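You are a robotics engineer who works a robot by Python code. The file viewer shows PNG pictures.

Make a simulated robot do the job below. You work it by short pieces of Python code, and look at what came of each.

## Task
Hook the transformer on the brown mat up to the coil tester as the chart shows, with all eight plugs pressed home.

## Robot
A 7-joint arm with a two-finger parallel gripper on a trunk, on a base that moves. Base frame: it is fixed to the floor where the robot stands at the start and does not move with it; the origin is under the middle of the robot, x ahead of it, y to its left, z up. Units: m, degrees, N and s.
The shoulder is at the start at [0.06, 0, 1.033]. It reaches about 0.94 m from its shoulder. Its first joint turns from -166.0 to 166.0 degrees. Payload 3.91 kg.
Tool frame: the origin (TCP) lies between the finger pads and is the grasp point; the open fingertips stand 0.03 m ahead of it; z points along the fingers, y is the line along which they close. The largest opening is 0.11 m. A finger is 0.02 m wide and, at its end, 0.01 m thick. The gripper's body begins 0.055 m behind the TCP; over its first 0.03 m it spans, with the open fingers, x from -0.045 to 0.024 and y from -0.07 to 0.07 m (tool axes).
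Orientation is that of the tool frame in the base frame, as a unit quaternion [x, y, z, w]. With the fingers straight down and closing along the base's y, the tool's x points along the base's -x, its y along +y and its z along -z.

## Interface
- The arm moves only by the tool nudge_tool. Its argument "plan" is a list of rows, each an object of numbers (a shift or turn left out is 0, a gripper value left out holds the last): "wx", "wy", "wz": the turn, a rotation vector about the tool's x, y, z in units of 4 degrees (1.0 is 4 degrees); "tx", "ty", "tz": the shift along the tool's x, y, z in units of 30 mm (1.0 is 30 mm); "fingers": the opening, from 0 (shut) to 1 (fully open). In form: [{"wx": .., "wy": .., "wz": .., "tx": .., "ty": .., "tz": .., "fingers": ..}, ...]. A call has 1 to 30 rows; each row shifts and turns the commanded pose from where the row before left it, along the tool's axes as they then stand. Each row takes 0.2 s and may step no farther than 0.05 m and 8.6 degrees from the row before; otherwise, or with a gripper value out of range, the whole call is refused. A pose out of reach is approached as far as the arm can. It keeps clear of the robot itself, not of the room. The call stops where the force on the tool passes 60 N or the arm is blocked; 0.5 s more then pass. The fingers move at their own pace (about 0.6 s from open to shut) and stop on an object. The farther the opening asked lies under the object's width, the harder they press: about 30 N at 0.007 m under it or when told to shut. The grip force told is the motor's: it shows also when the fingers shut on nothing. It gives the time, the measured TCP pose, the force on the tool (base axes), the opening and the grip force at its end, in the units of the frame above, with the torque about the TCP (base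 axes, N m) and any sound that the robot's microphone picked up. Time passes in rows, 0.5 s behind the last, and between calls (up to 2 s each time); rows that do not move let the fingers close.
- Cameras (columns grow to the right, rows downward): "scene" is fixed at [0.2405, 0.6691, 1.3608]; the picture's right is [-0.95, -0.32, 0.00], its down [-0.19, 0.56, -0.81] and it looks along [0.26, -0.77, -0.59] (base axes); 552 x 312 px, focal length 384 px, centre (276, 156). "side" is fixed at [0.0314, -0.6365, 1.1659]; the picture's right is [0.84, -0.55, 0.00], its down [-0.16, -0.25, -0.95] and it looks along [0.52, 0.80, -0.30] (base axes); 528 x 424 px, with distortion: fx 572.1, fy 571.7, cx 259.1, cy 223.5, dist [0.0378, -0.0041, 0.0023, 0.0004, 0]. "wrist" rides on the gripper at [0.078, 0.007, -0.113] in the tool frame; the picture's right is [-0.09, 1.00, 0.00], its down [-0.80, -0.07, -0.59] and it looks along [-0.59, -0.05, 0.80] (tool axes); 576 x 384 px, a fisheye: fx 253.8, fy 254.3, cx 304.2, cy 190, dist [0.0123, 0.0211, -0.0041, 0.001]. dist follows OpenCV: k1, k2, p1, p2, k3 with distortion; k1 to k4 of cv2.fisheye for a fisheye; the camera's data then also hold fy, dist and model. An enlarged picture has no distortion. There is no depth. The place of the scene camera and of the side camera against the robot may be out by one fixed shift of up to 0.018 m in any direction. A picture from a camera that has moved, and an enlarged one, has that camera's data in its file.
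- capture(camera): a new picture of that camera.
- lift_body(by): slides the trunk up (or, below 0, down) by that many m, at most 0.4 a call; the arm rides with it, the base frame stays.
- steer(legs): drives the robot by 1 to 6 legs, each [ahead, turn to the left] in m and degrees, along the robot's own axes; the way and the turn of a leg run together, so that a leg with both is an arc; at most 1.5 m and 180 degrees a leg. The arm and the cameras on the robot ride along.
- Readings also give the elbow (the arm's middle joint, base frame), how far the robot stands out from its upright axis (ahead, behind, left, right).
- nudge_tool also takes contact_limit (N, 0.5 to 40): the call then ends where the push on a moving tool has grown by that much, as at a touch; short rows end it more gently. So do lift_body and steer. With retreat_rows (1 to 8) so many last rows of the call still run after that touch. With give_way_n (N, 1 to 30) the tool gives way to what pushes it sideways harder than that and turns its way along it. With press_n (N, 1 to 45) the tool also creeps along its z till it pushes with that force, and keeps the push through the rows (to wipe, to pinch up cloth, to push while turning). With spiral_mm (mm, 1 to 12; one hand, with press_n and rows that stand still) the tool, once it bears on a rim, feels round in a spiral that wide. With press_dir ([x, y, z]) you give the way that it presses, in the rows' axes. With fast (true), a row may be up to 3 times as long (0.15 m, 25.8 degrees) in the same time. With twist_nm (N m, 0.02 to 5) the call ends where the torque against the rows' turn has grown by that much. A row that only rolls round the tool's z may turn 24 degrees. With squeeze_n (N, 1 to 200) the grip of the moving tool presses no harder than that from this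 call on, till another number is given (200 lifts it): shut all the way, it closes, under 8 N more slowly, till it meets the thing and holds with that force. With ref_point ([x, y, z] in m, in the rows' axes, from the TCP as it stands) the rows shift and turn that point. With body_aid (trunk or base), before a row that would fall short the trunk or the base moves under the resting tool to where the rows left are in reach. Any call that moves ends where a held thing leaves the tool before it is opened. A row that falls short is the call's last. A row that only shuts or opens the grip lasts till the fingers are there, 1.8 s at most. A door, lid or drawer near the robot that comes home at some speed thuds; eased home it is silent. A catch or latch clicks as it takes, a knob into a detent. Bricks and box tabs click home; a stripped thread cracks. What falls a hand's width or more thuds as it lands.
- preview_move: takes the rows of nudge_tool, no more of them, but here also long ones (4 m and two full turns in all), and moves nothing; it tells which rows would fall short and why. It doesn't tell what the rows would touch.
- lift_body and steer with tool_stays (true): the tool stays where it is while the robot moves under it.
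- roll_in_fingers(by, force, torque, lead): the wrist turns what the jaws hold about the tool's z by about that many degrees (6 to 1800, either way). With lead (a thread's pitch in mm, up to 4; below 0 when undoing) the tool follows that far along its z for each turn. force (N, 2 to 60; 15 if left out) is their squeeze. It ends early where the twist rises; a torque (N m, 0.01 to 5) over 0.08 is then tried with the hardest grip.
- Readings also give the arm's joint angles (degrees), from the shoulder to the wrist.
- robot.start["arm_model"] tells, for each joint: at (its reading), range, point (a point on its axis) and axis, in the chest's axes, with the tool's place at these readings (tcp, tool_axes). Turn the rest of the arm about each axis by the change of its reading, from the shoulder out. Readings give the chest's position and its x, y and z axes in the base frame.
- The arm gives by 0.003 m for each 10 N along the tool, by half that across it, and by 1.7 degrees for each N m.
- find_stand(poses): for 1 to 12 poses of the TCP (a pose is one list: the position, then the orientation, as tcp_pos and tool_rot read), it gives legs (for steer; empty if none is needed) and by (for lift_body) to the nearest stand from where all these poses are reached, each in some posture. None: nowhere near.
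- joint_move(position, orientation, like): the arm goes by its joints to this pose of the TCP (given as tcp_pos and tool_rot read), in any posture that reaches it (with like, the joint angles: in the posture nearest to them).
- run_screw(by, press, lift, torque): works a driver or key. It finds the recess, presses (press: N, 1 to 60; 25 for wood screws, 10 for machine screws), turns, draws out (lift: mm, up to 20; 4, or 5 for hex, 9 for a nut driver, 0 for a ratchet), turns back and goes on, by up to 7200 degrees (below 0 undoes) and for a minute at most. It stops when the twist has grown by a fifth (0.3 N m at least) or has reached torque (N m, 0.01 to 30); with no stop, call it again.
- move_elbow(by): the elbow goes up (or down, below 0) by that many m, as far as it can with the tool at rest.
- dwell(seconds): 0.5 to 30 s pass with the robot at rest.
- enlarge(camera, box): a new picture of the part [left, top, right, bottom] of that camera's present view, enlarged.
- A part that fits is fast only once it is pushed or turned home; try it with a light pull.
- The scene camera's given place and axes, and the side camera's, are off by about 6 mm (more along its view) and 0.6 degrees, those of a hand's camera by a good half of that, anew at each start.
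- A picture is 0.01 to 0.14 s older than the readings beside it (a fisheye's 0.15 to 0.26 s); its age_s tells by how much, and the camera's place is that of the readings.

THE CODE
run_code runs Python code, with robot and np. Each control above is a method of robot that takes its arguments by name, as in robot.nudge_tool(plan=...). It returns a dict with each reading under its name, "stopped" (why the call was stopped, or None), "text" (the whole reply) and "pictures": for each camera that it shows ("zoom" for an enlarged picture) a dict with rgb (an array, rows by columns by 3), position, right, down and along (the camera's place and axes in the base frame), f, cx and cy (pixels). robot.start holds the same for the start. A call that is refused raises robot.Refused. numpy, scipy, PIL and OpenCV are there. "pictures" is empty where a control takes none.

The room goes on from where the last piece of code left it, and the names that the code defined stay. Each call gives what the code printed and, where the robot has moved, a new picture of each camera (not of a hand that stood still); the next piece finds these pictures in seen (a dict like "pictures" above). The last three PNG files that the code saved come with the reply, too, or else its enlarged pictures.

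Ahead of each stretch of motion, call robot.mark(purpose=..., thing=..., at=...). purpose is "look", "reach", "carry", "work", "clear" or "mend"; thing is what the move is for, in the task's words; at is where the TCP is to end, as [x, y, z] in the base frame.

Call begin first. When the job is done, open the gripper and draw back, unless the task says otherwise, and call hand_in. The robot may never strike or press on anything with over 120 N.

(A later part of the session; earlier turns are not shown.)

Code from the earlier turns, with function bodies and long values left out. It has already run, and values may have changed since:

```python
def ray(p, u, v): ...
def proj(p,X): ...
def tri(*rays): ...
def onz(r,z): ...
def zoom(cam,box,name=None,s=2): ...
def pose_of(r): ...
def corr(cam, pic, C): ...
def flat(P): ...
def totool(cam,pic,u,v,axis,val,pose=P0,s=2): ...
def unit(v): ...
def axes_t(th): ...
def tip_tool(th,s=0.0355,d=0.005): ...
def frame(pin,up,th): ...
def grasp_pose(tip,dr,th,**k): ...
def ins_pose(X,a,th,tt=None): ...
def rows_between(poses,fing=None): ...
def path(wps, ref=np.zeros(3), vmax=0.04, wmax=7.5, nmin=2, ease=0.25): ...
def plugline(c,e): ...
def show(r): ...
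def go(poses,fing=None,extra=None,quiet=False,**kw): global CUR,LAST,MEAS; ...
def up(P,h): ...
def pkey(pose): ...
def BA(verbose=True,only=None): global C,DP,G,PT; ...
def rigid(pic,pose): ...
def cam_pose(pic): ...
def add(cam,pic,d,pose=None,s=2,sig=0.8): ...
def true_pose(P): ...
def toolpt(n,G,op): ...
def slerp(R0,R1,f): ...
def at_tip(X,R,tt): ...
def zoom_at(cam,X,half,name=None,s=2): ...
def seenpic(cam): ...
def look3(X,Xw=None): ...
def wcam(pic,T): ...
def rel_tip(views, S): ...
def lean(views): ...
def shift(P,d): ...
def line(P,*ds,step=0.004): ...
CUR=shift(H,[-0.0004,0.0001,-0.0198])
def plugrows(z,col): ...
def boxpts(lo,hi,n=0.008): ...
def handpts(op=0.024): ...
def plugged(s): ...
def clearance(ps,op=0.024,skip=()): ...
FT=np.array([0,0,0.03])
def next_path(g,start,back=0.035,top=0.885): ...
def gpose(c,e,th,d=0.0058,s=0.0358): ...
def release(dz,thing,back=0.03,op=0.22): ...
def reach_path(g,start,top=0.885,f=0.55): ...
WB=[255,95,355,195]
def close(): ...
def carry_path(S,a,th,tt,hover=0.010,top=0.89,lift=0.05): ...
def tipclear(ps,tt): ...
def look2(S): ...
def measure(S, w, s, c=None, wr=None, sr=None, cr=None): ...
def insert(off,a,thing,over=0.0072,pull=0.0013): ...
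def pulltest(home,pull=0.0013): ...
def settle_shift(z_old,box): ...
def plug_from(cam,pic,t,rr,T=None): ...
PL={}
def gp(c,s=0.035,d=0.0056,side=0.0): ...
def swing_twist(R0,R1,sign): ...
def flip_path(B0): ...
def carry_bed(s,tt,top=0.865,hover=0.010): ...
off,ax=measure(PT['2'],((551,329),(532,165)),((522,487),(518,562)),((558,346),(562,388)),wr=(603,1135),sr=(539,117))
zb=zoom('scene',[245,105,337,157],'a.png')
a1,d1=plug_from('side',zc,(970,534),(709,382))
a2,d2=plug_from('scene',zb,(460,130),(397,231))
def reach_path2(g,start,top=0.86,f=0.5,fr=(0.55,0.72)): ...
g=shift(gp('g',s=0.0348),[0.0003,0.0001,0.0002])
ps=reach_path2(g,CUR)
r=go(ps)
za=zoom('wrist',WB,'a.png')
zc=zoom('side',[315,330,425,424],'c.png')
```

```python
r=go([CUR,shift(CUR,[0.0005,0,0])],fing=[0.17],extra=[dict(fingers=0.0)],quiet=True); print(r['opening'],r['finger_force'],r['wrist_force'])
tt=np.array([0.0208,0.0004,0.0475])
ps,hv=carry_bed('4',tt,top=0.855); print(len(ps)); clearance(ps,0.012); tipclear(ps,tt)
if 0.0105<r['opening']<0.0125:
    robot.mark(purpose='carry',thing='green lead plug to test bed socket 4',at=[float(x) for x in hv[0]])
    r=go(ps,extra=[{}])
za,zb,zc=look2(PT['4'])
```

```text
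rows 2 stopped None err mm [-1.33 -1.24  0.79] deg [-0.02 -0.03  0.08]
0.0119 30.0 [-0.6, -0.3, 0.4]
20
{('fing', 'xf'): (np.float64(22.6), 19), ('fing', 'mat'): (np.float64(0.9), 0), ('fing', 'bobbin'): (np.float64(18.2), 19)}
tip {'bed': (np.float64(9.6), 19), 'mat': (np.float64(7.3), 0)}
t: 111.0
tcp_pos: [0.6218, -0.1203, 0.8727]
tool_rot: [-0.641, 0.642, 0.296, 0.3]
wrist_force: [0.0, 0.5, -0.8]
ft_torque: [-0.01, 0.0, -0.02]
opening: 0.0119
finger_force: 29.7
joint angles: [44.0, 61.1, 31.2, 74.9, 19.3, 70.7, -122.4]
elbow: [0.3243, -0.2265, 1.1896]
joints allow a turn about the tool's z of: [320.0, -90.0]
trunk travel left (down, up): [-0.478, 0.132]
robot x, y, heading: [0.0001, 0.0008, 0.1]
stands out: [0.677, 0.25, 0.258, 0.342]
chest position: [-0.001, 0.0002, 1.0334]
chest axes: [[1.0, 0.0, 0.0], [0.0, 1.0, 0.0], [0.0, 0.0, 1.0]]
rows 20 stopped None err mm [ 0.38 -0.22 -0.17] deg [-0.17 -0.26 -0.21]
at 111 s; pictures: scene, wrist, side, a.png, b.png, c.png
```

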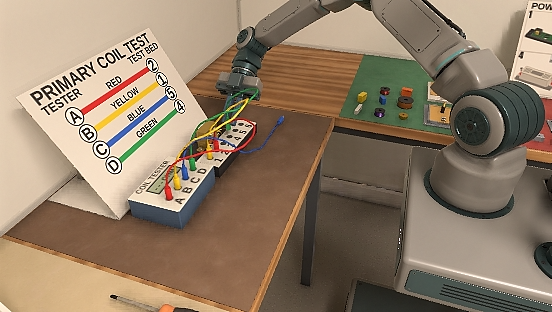

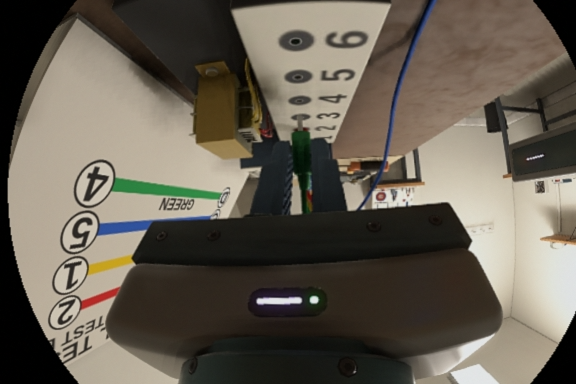

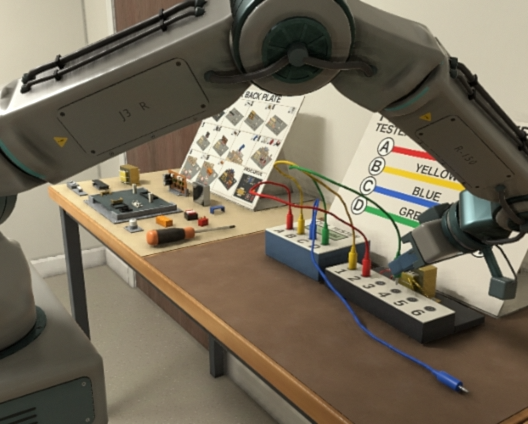

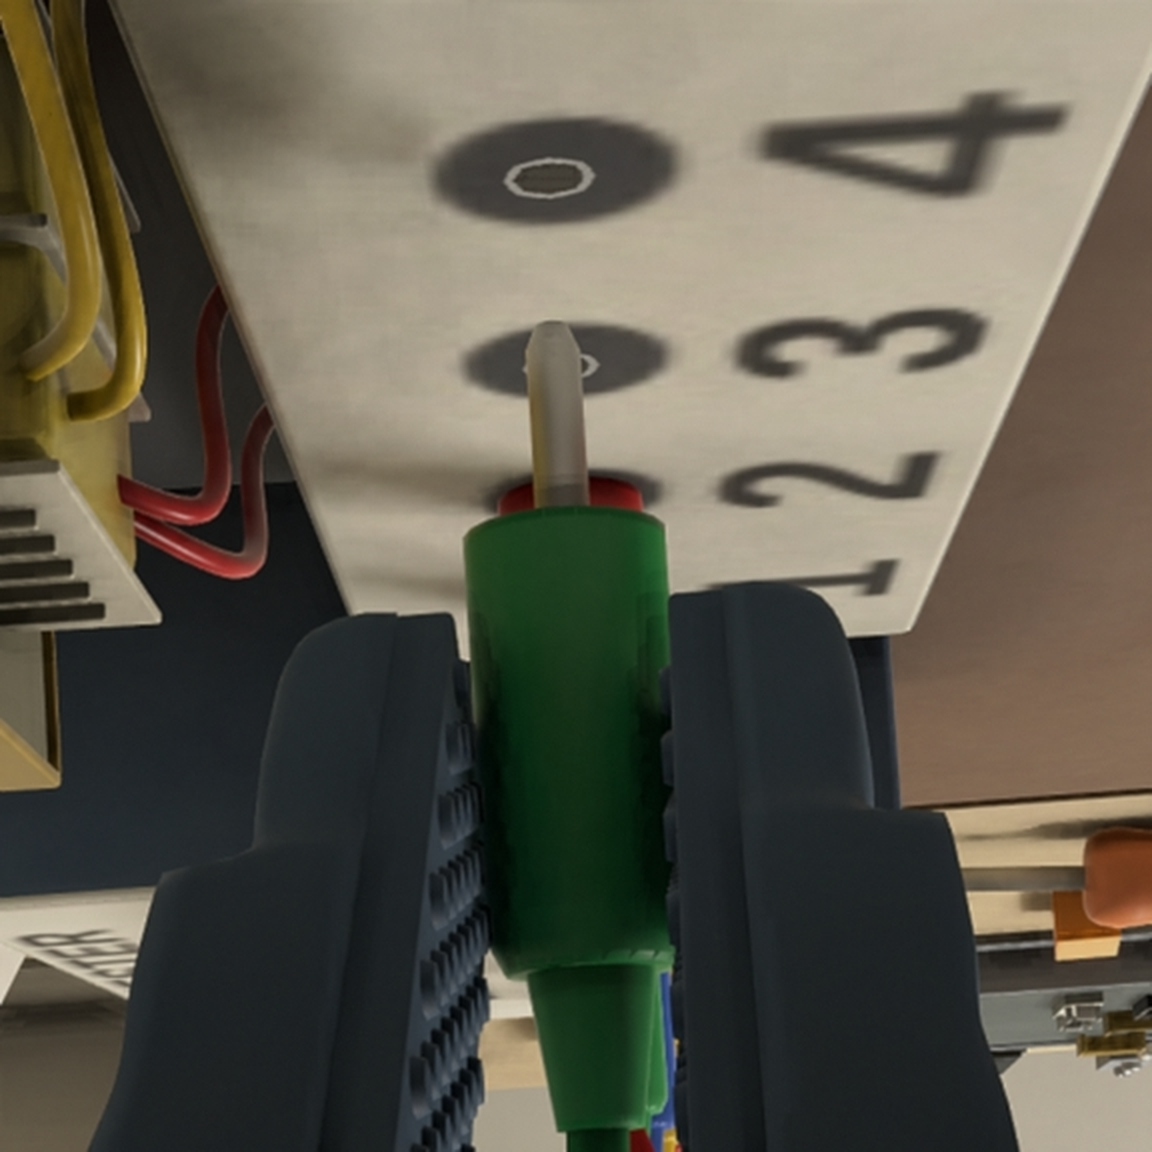

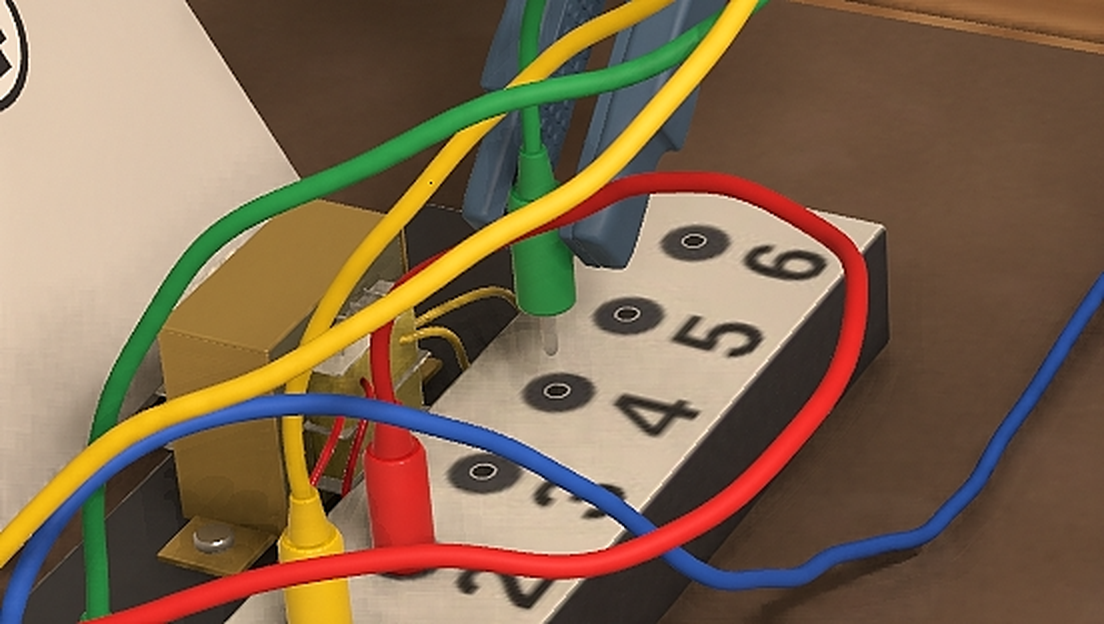

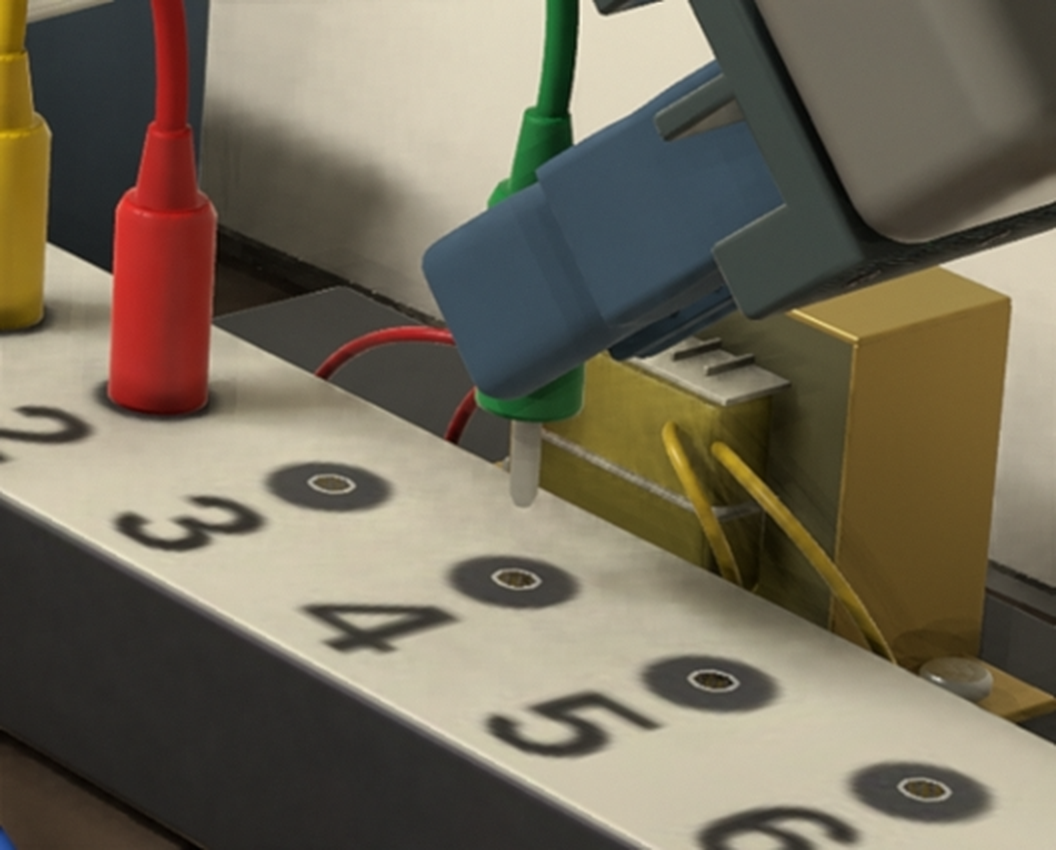

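```python
off,ax=measure(PT['4'],((551,323),(549,178)),((523,505),(516,579)),((551,354),(557,391)),wr=(601,1128),sr=(548,113))
settle_shift(za,[250,88,354,192])
if np.abs(off[:2]).max()<0.0018 and np.abs(np.degrees(ax[:2])).max()<2.5:
    home=insert(off+[0,0,0.0002],[0,-1,0],'green lead plug into test bed socket 4',over=0.0068)
    z1=zoom('wrist',[270,105,334,169],'a.png')
    if home is not None: pulltest(home,0.0013)
    z2=zoom('wrist',[270,105,334,169],'b.png'); zc=zoom('side',[230,150,480,424],'c.png')
```

```text
offset mm [0.56 0.22 9.58] res [0.23 0.17 0.07]
   without 0 [0.58 0.31 9.7 ]
   without 1 [0.57 0.08 9.47]
   without 2 [0.51 0.19 9.57]
lean deg [0.11 0.82]
tip in tool (cmd) [ 0.021  -0.0002  0.0479]
settled by px 0 -2 1.0
rows 5 stopped None err mm [-0.47 -1.71  0.6 ] deg [ 0.05 -0.26 -0.21]
entry [-0.6, -0.7, 2.8]
rows 7 stopped None err mm [ 0.43 -2.11  5.  ] deg [ 0.48 -0.48 -0.31]
press [-0.33, -1.09, 15.15] ['heard: snap']
rows 5 stopped None err mm [ 0.43 -0.71 -2.8 ] deg [-0.21 -0.3  -0.32]
pull [2.48, 0.56, -1.72] []
at 115 s; pictures: scene, wrist, side, a.png, b.png, c.png
```

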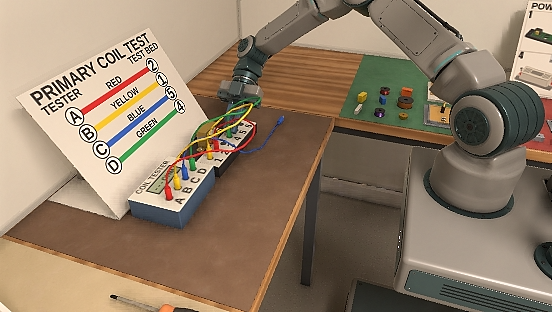

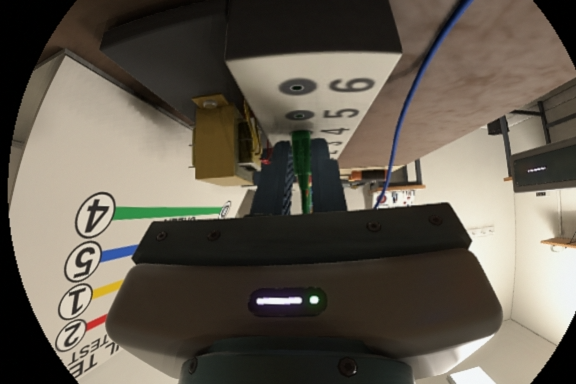

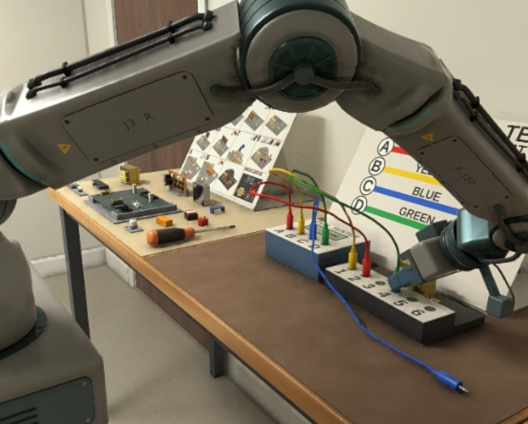

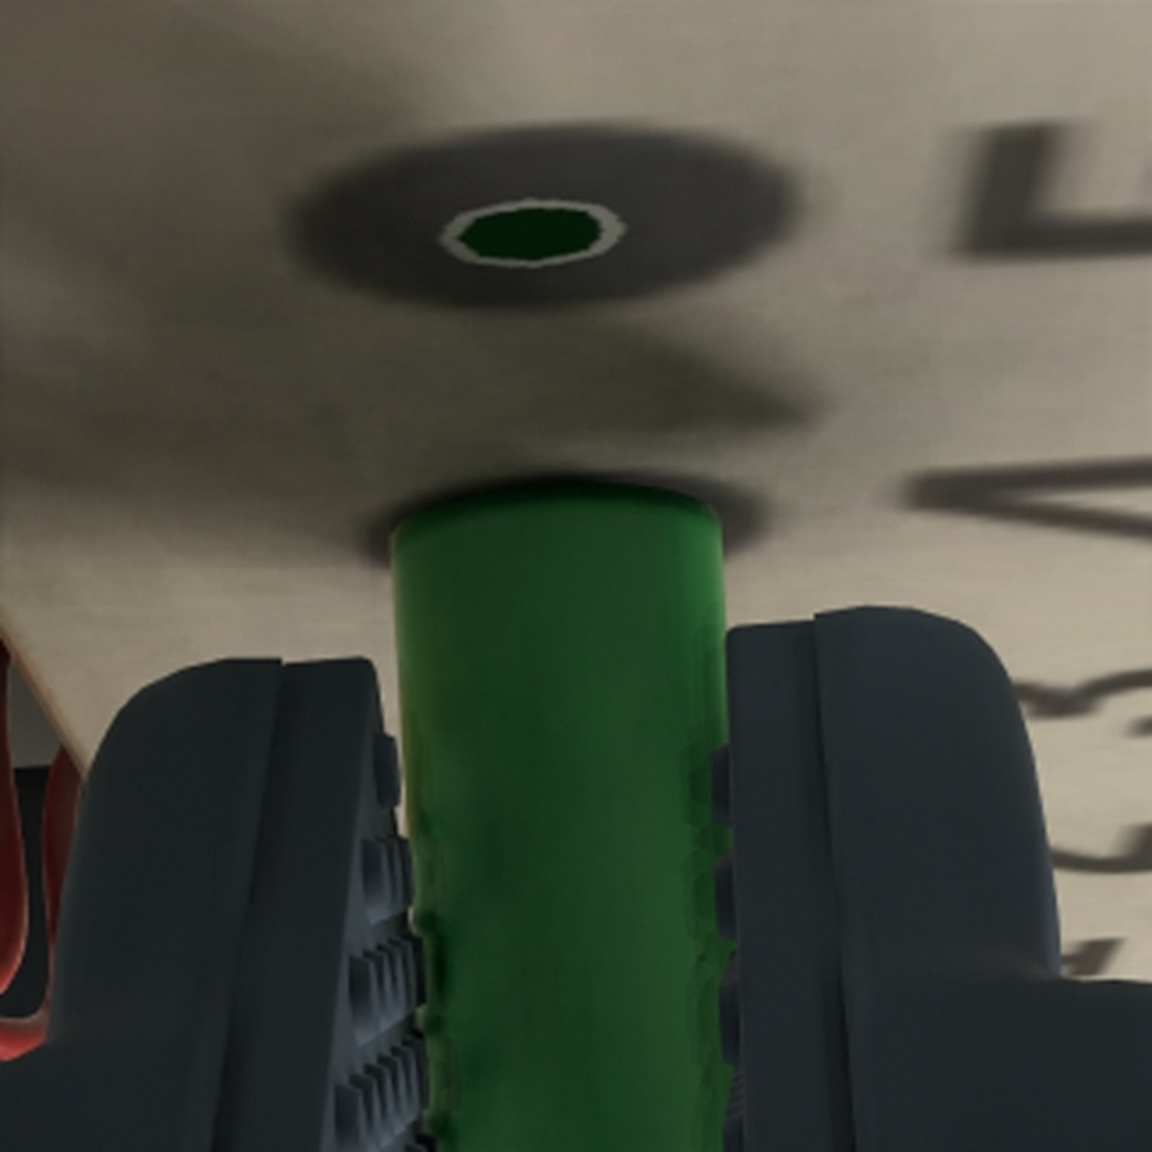

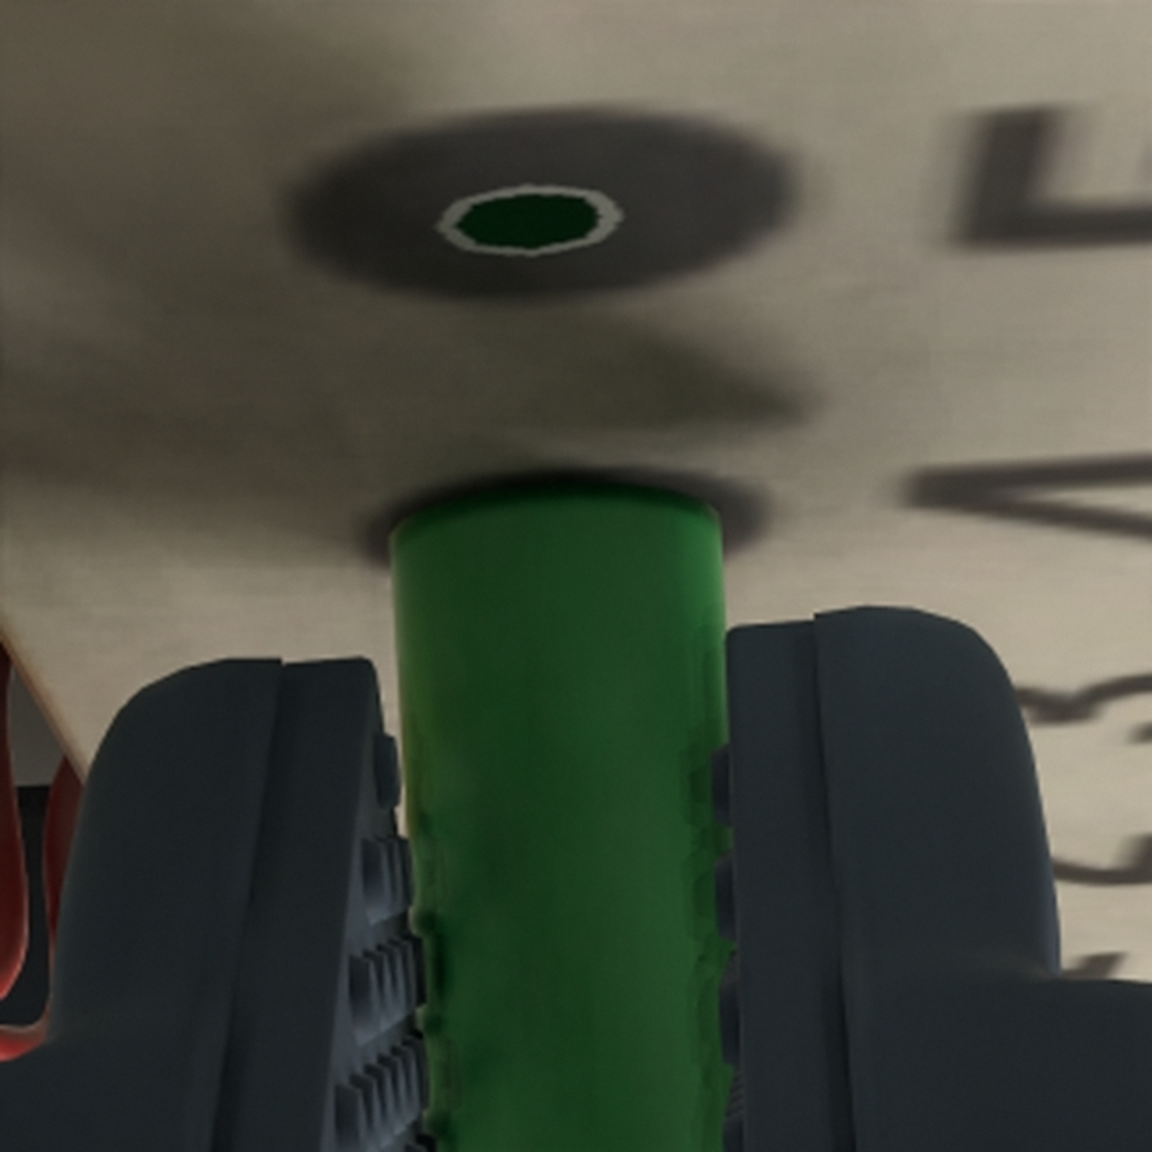

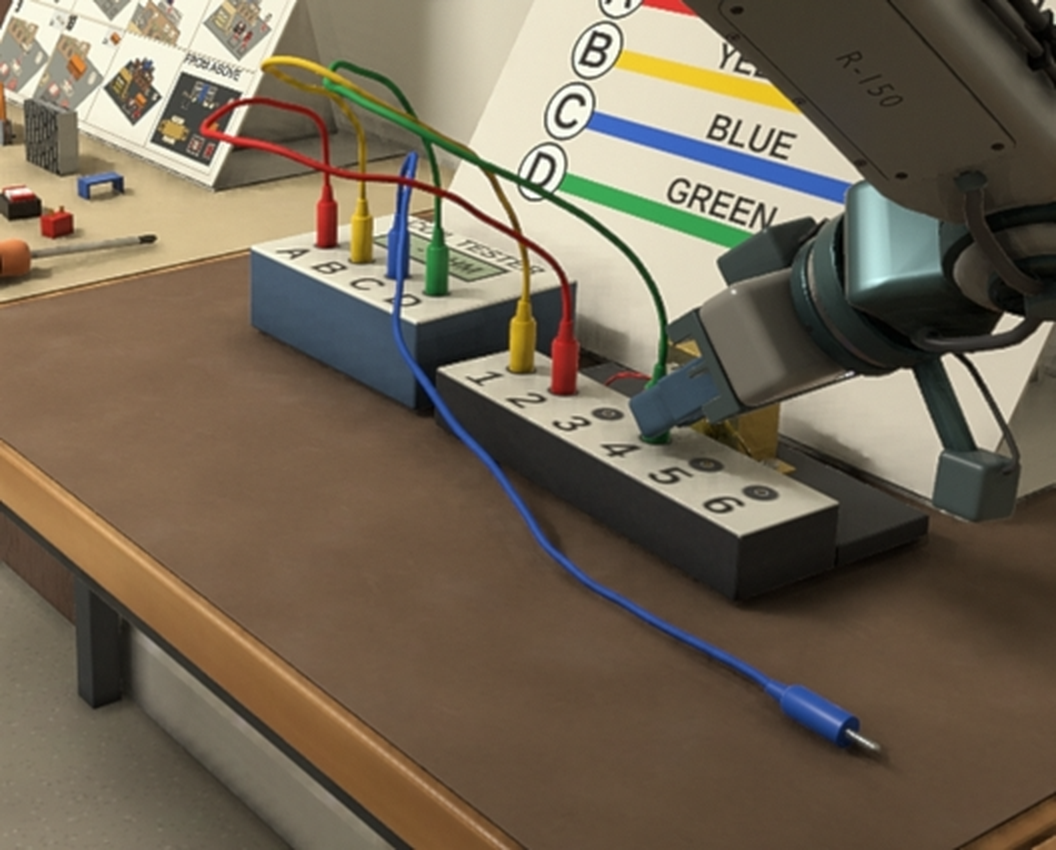

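```python
plugged('4')
g=shift(gp('b',s=0.0348),[0.0005,0.0001,0.0002])
B0=(CUR[0]+[0,0,-0.001]-CUR[1][:,2]*0.03,CUR[1])
ps=reach_path2(g,B0,top=0.85,fr=(0.6,0.7)); print(len(ps)); clearance(ps)
r=release(-0.0009,'green lead plug in socket 4'); print(r['opening'],r['wrist_force'])
ps=reach_path2(g,CUR,top=0.85,fr=(0.6,0.7))
robot.mark(purpose='reach',thing='blue lead plug (test bed end)',at=[float(x) for x in g[0]])
r=go(ps)
za=zoom('wrist',WB,'a.png'); zc=zoom('side',[345,270,485,410],'c.png')
```

```text
22
{('fing', 'bed'): (np.float64(24.9), 0), ('fing', 'xf'): (np.float64(17.8), 0), ('fing', 'mat'): (np.float64(0.9), 21), ('fing', 'bobbin'): (np.float64(24.3), 0), ('fing', 'plug4'): (np.float64(11.1), 0), ('body', 'bed'): (np.float64(20.5), 21)}
rows 5 stopped None err mm [ 0.03 -2.03 -1.18] deg [ 0.05 -0.11 -0.14]
0.0246 [0.0, 0.8, -0.3]
t: 121.5
tcp_pos: [0.5339, -0.249, 0.8113]
tool_rot: [0.665, -0.665, 0.242, 0.24]
wrist_force: [-0.4, -0.2, -0.5]
ft_torque: [0.0, -0.02, -0.02]
opening: 0.0246
finger_force: 0.0
joint angles: [-9.0, 51.2, -29.9, 107.6, -43.6, 24.0, -59.3]
elbow: [0.3758, 0.0298, 1.2426]
joints allow a turn about the tool's z of: [320.0, -130.0]
trunk travel left (down, up): [-0.478, 0.132]
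robot x, y, heading: [0.0001, 0.0008, 0.1]
stands out: [0.593, 0.25, 0.258, 0.276]
chest position: [0.0, -0.0003, 1.0333]
chest axes: [[1.0, 0.0, -0.0001], [0.0, 1.0, -0.0001], [0.0001, 0.0001, 1.0]]
rows 21 stopped None err mm [-1.48 -0.3   0.69] deg [ 0.16 -0.15 -0.1 ]
at 122 s; pictures: scene, wrist, side, a.png, c.png
```

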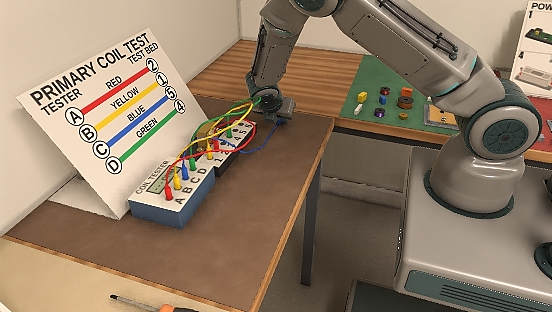

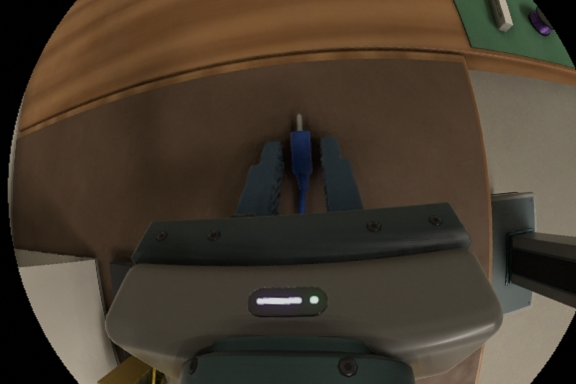

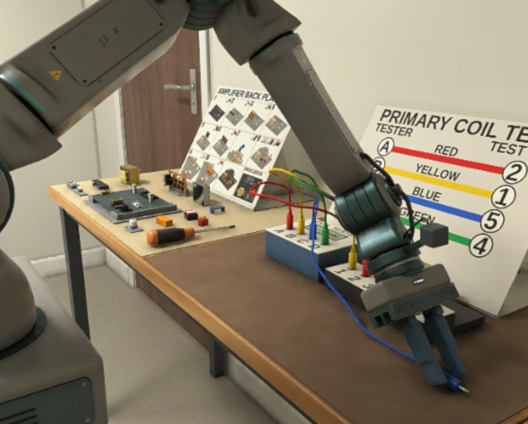

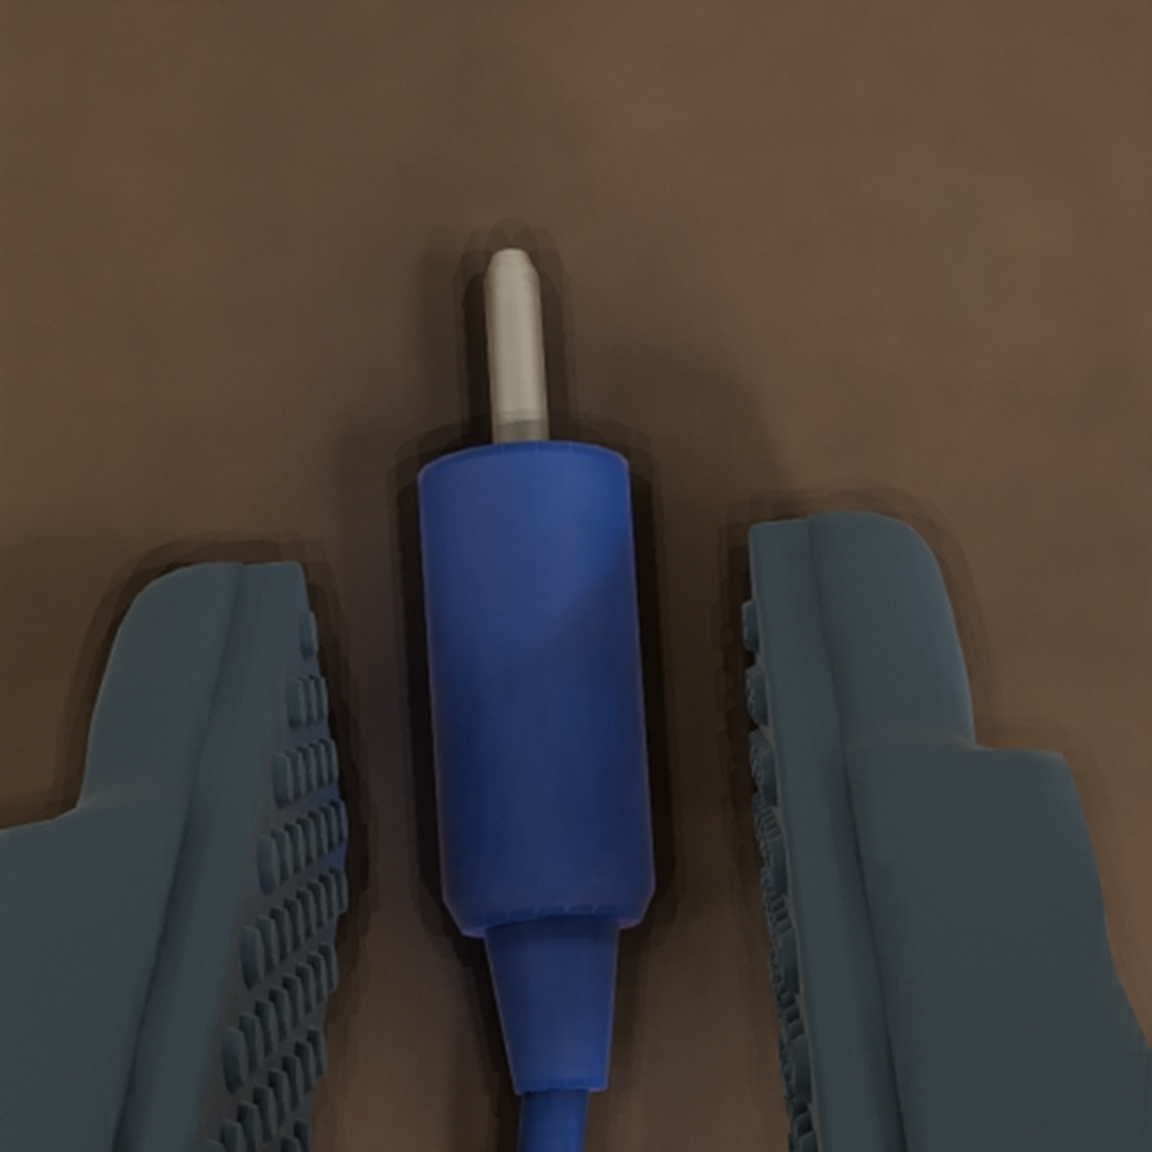

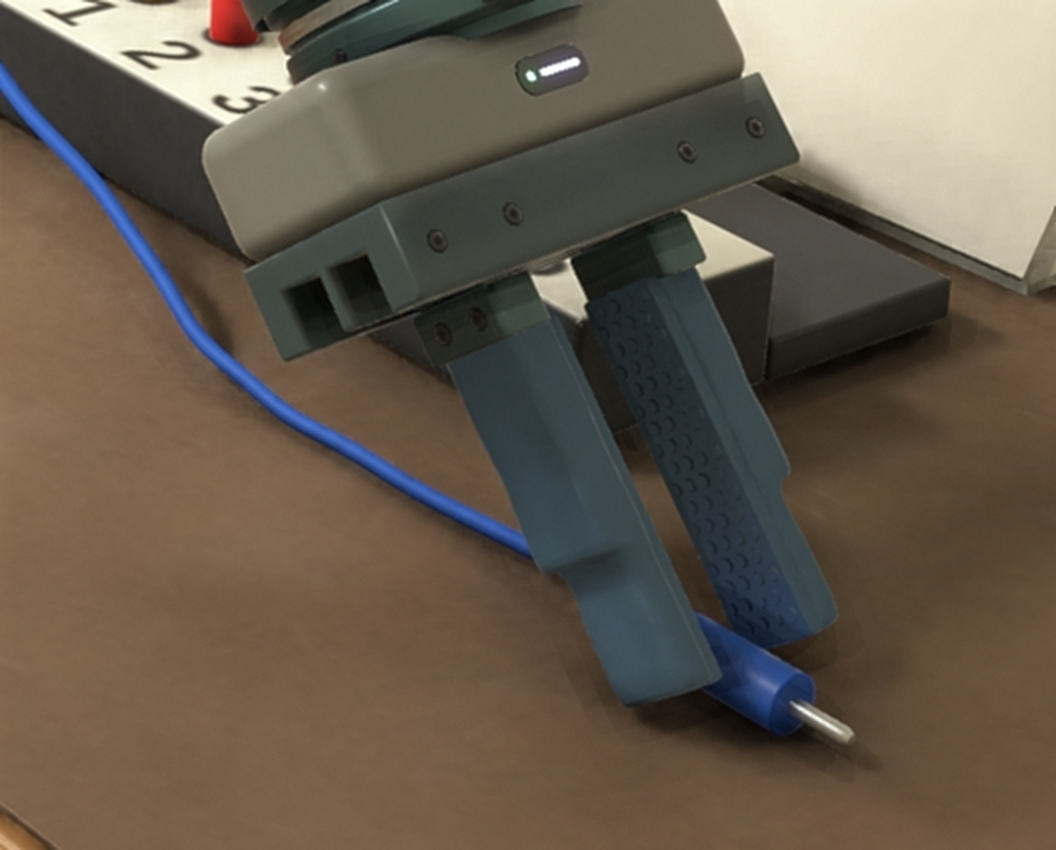

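```python
r=close(); print(r['opening'],r['finger_force'],r['wrist_force'])
tt=np.array([0.0212,0.0001,0.0480])
ps,hv=carry_bed('5',tt,top=0.855); print(len(ps)); clearance(ps,0.012); tipclear(ps,tt)
if 0.0105<r['opening']<0.0125:
    robot.mark(purpose='carry',thing='blue lead plug to test bed socket 5',at=[float(x) for x in hv[0]])
    r=go(ps,extra=[{}])
za,zb,zc=look2(PT['5'])
```

```text
rows 1 stopped None err mm [-1.58 -0.3   0.69] deg [ 0.16 -0.15 -0.1 ]
0.0113 30.5 [0.3, -0.2, 0.6]
20
{('fing', 'mat'): (np.float64(0.9), 0), ('fing', 'plug4'): (np.float64(21.6), 19), ('body', 'bed'): (np.float64(20.5), 0)}
tip {'bed': (np.float64(9.6), 19), 'mat': (np.float64(7.2), 0), 'plug4': (np.float64(26.9), 19)}
t: 126.7
tcp_pos: [0.6185, -0.1543, 0.8731]
tool_rot: [-0.64, 0.641, 0.302, 0.298]
wrist_force: [-0.4, -0.2, 0.4]
ft_torque: [0.0, -0.02, 0.03]
opening: 0.0113
finger_force: 29.8
joint angles: [44.5, 62.4, 28.5, 70.2, 19.8, 75.8, -123.9]
elbow: [0.3234, -0.2331, 1.1804]
joints allow a turn about the tool's z of: [320.0, -90.0]
trunk travel left (down, up): [-0.478, 0.132]
robot x, y, heading: [0.0001, 0.0008, 0.1]
stands out: [0.675, 0.25, 0.258, 0.377]
chest position: [-0.0001, -0.0004, 1.0332]
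chest axes: [[1.0, 0.0, 0.0], [0.0, 1.0, 0.0], [0.0, 0.0, 1.0]]
rows 20 stopped None err mm [-0.87 -0.24 -0.4 ] deg [0.2  0.33 0.06]
at 127 s; pictures: scene, wrist, side, a.png, b.png, c.png
```

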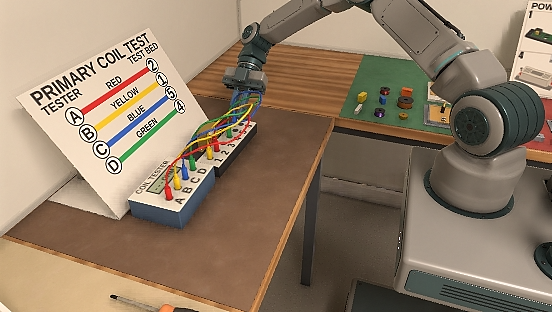

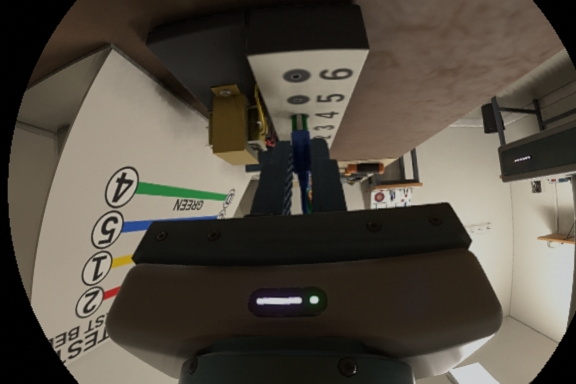

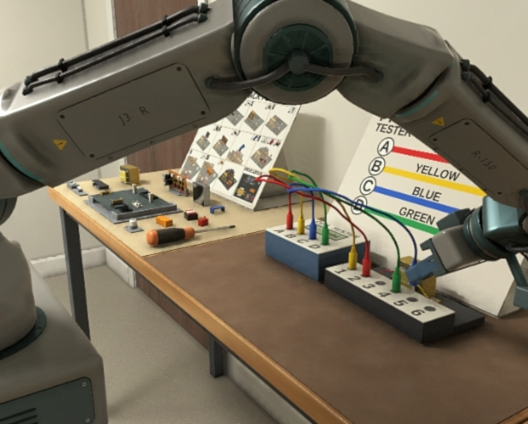

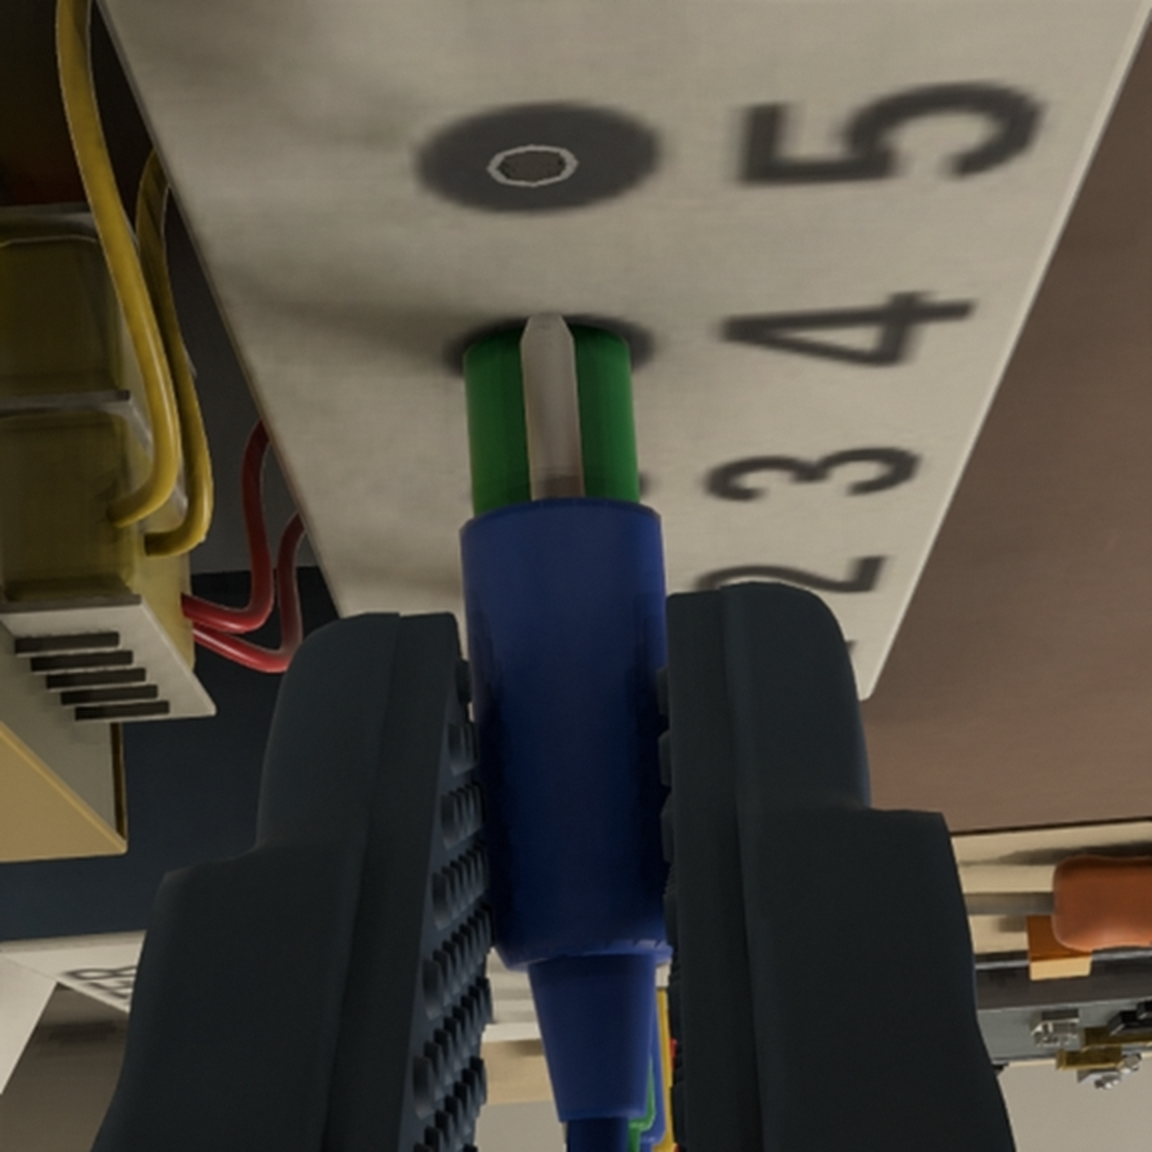

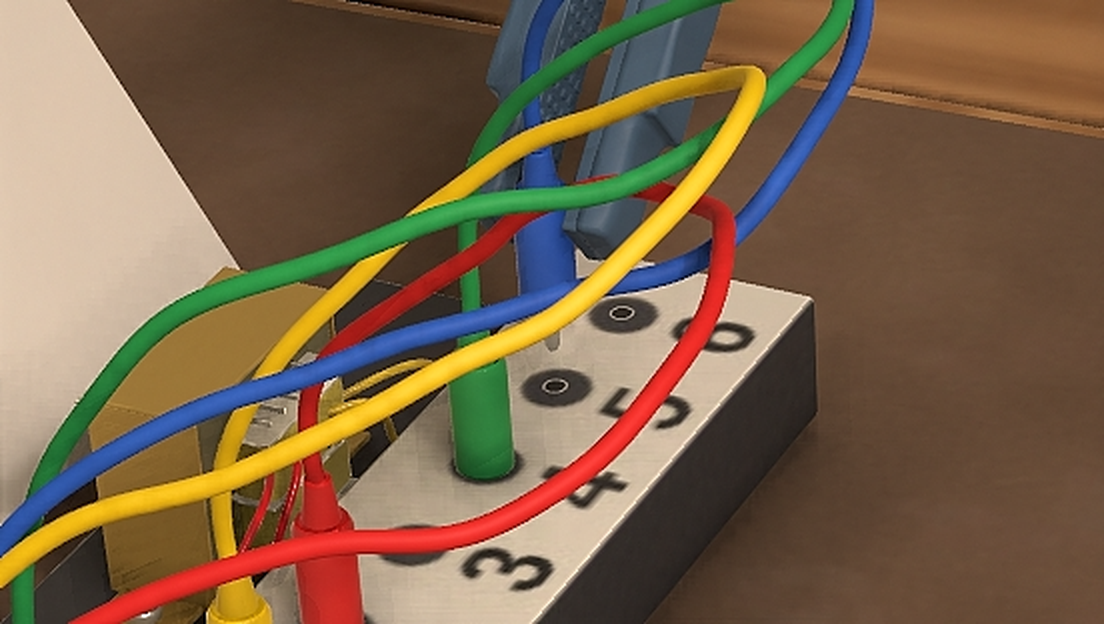

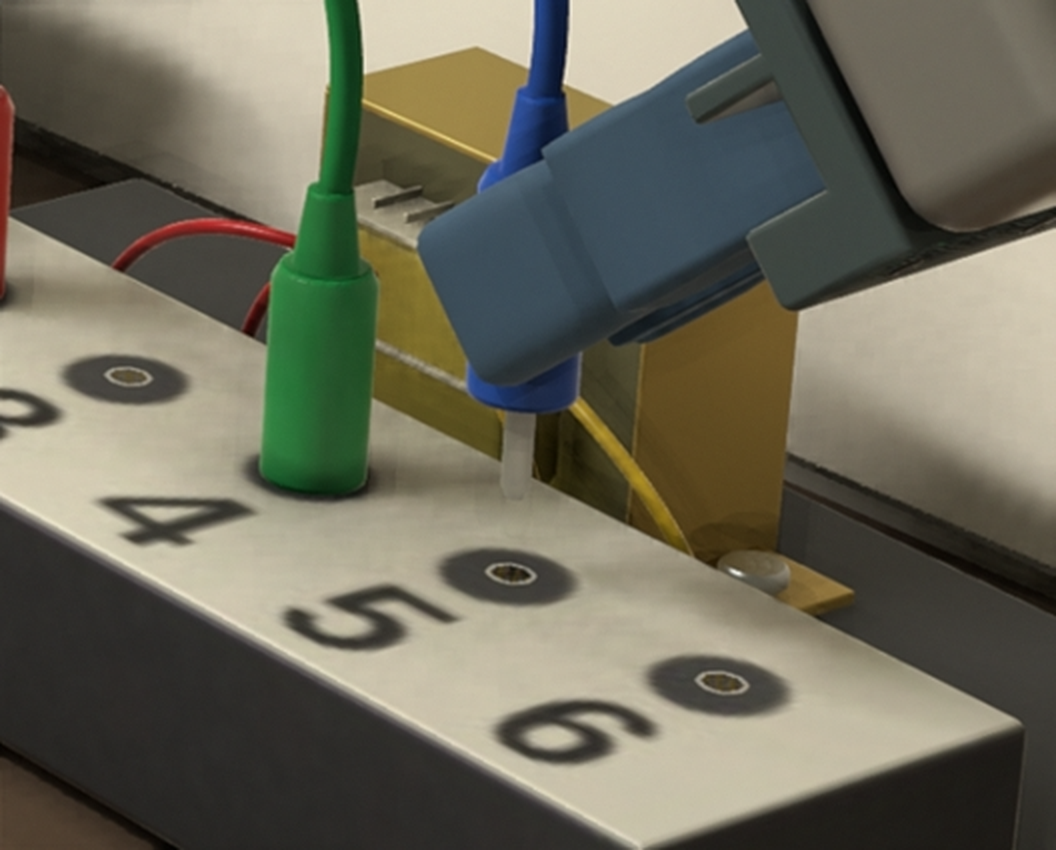

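```python
off,ax=measure(PT['5'],((545,315),(532,165)),((514,499),(511,573)),((552,348),(555,386)),wr=(601,1116),sr=(541,92))
settle_shift(za,[250,88,354,192])
if np.abs(off[:2]).max()<0.0018 and np.abs(np.degrees(ax[:2])).max()<2.5:
    home=insert(off+[0,0,0.0002],[0,-1,0],'blue lead plug into test bed socket 5',over=0.0070)
    z1=zoom('wrist',[270,105,334,169],'a.png')
    if home is not None: pulltest(home,0.0014)
    z2=zoom('wrist',[270,105,334,169],'b.png'); zc=zoom('side',[230,150,480,424],'c.png')
```

```text
offset mm [-0.12  0.14  9.82] res [0.07 0.25 0.28]
   without 0 [-0.13  0.17  9.87]
   without 1 [-0.01 -0.07  9.89]
   without 2 [-0.11  0.39  9.61]
lean deg [0.31 1.43]
tip in tool (cmd) [0.0212 0.0002 0.0482]
settled by px 0 0 1.0
rows 5 stopped None err mm [-0.79 -1.99  1.42] deg [0.3  0.22 0.1 ]
entry [-0.3, -0.5, 3.2]
rows 8 stopped None err mm [-2.09 -2.89  6.42] deg [0.67 0.   0.18]
press [-2.5, -2.37, 16.15] ['heard: snap']
rows 5 stopped None err mm [-2.09 -1.39 -1.58] deg [-0.42  0.22  0.1 ]
pull [-0.52, -0.53, -4.2] []
at 131 s; pictures: scene, wrist, side, a.png, b.png, c.png
```

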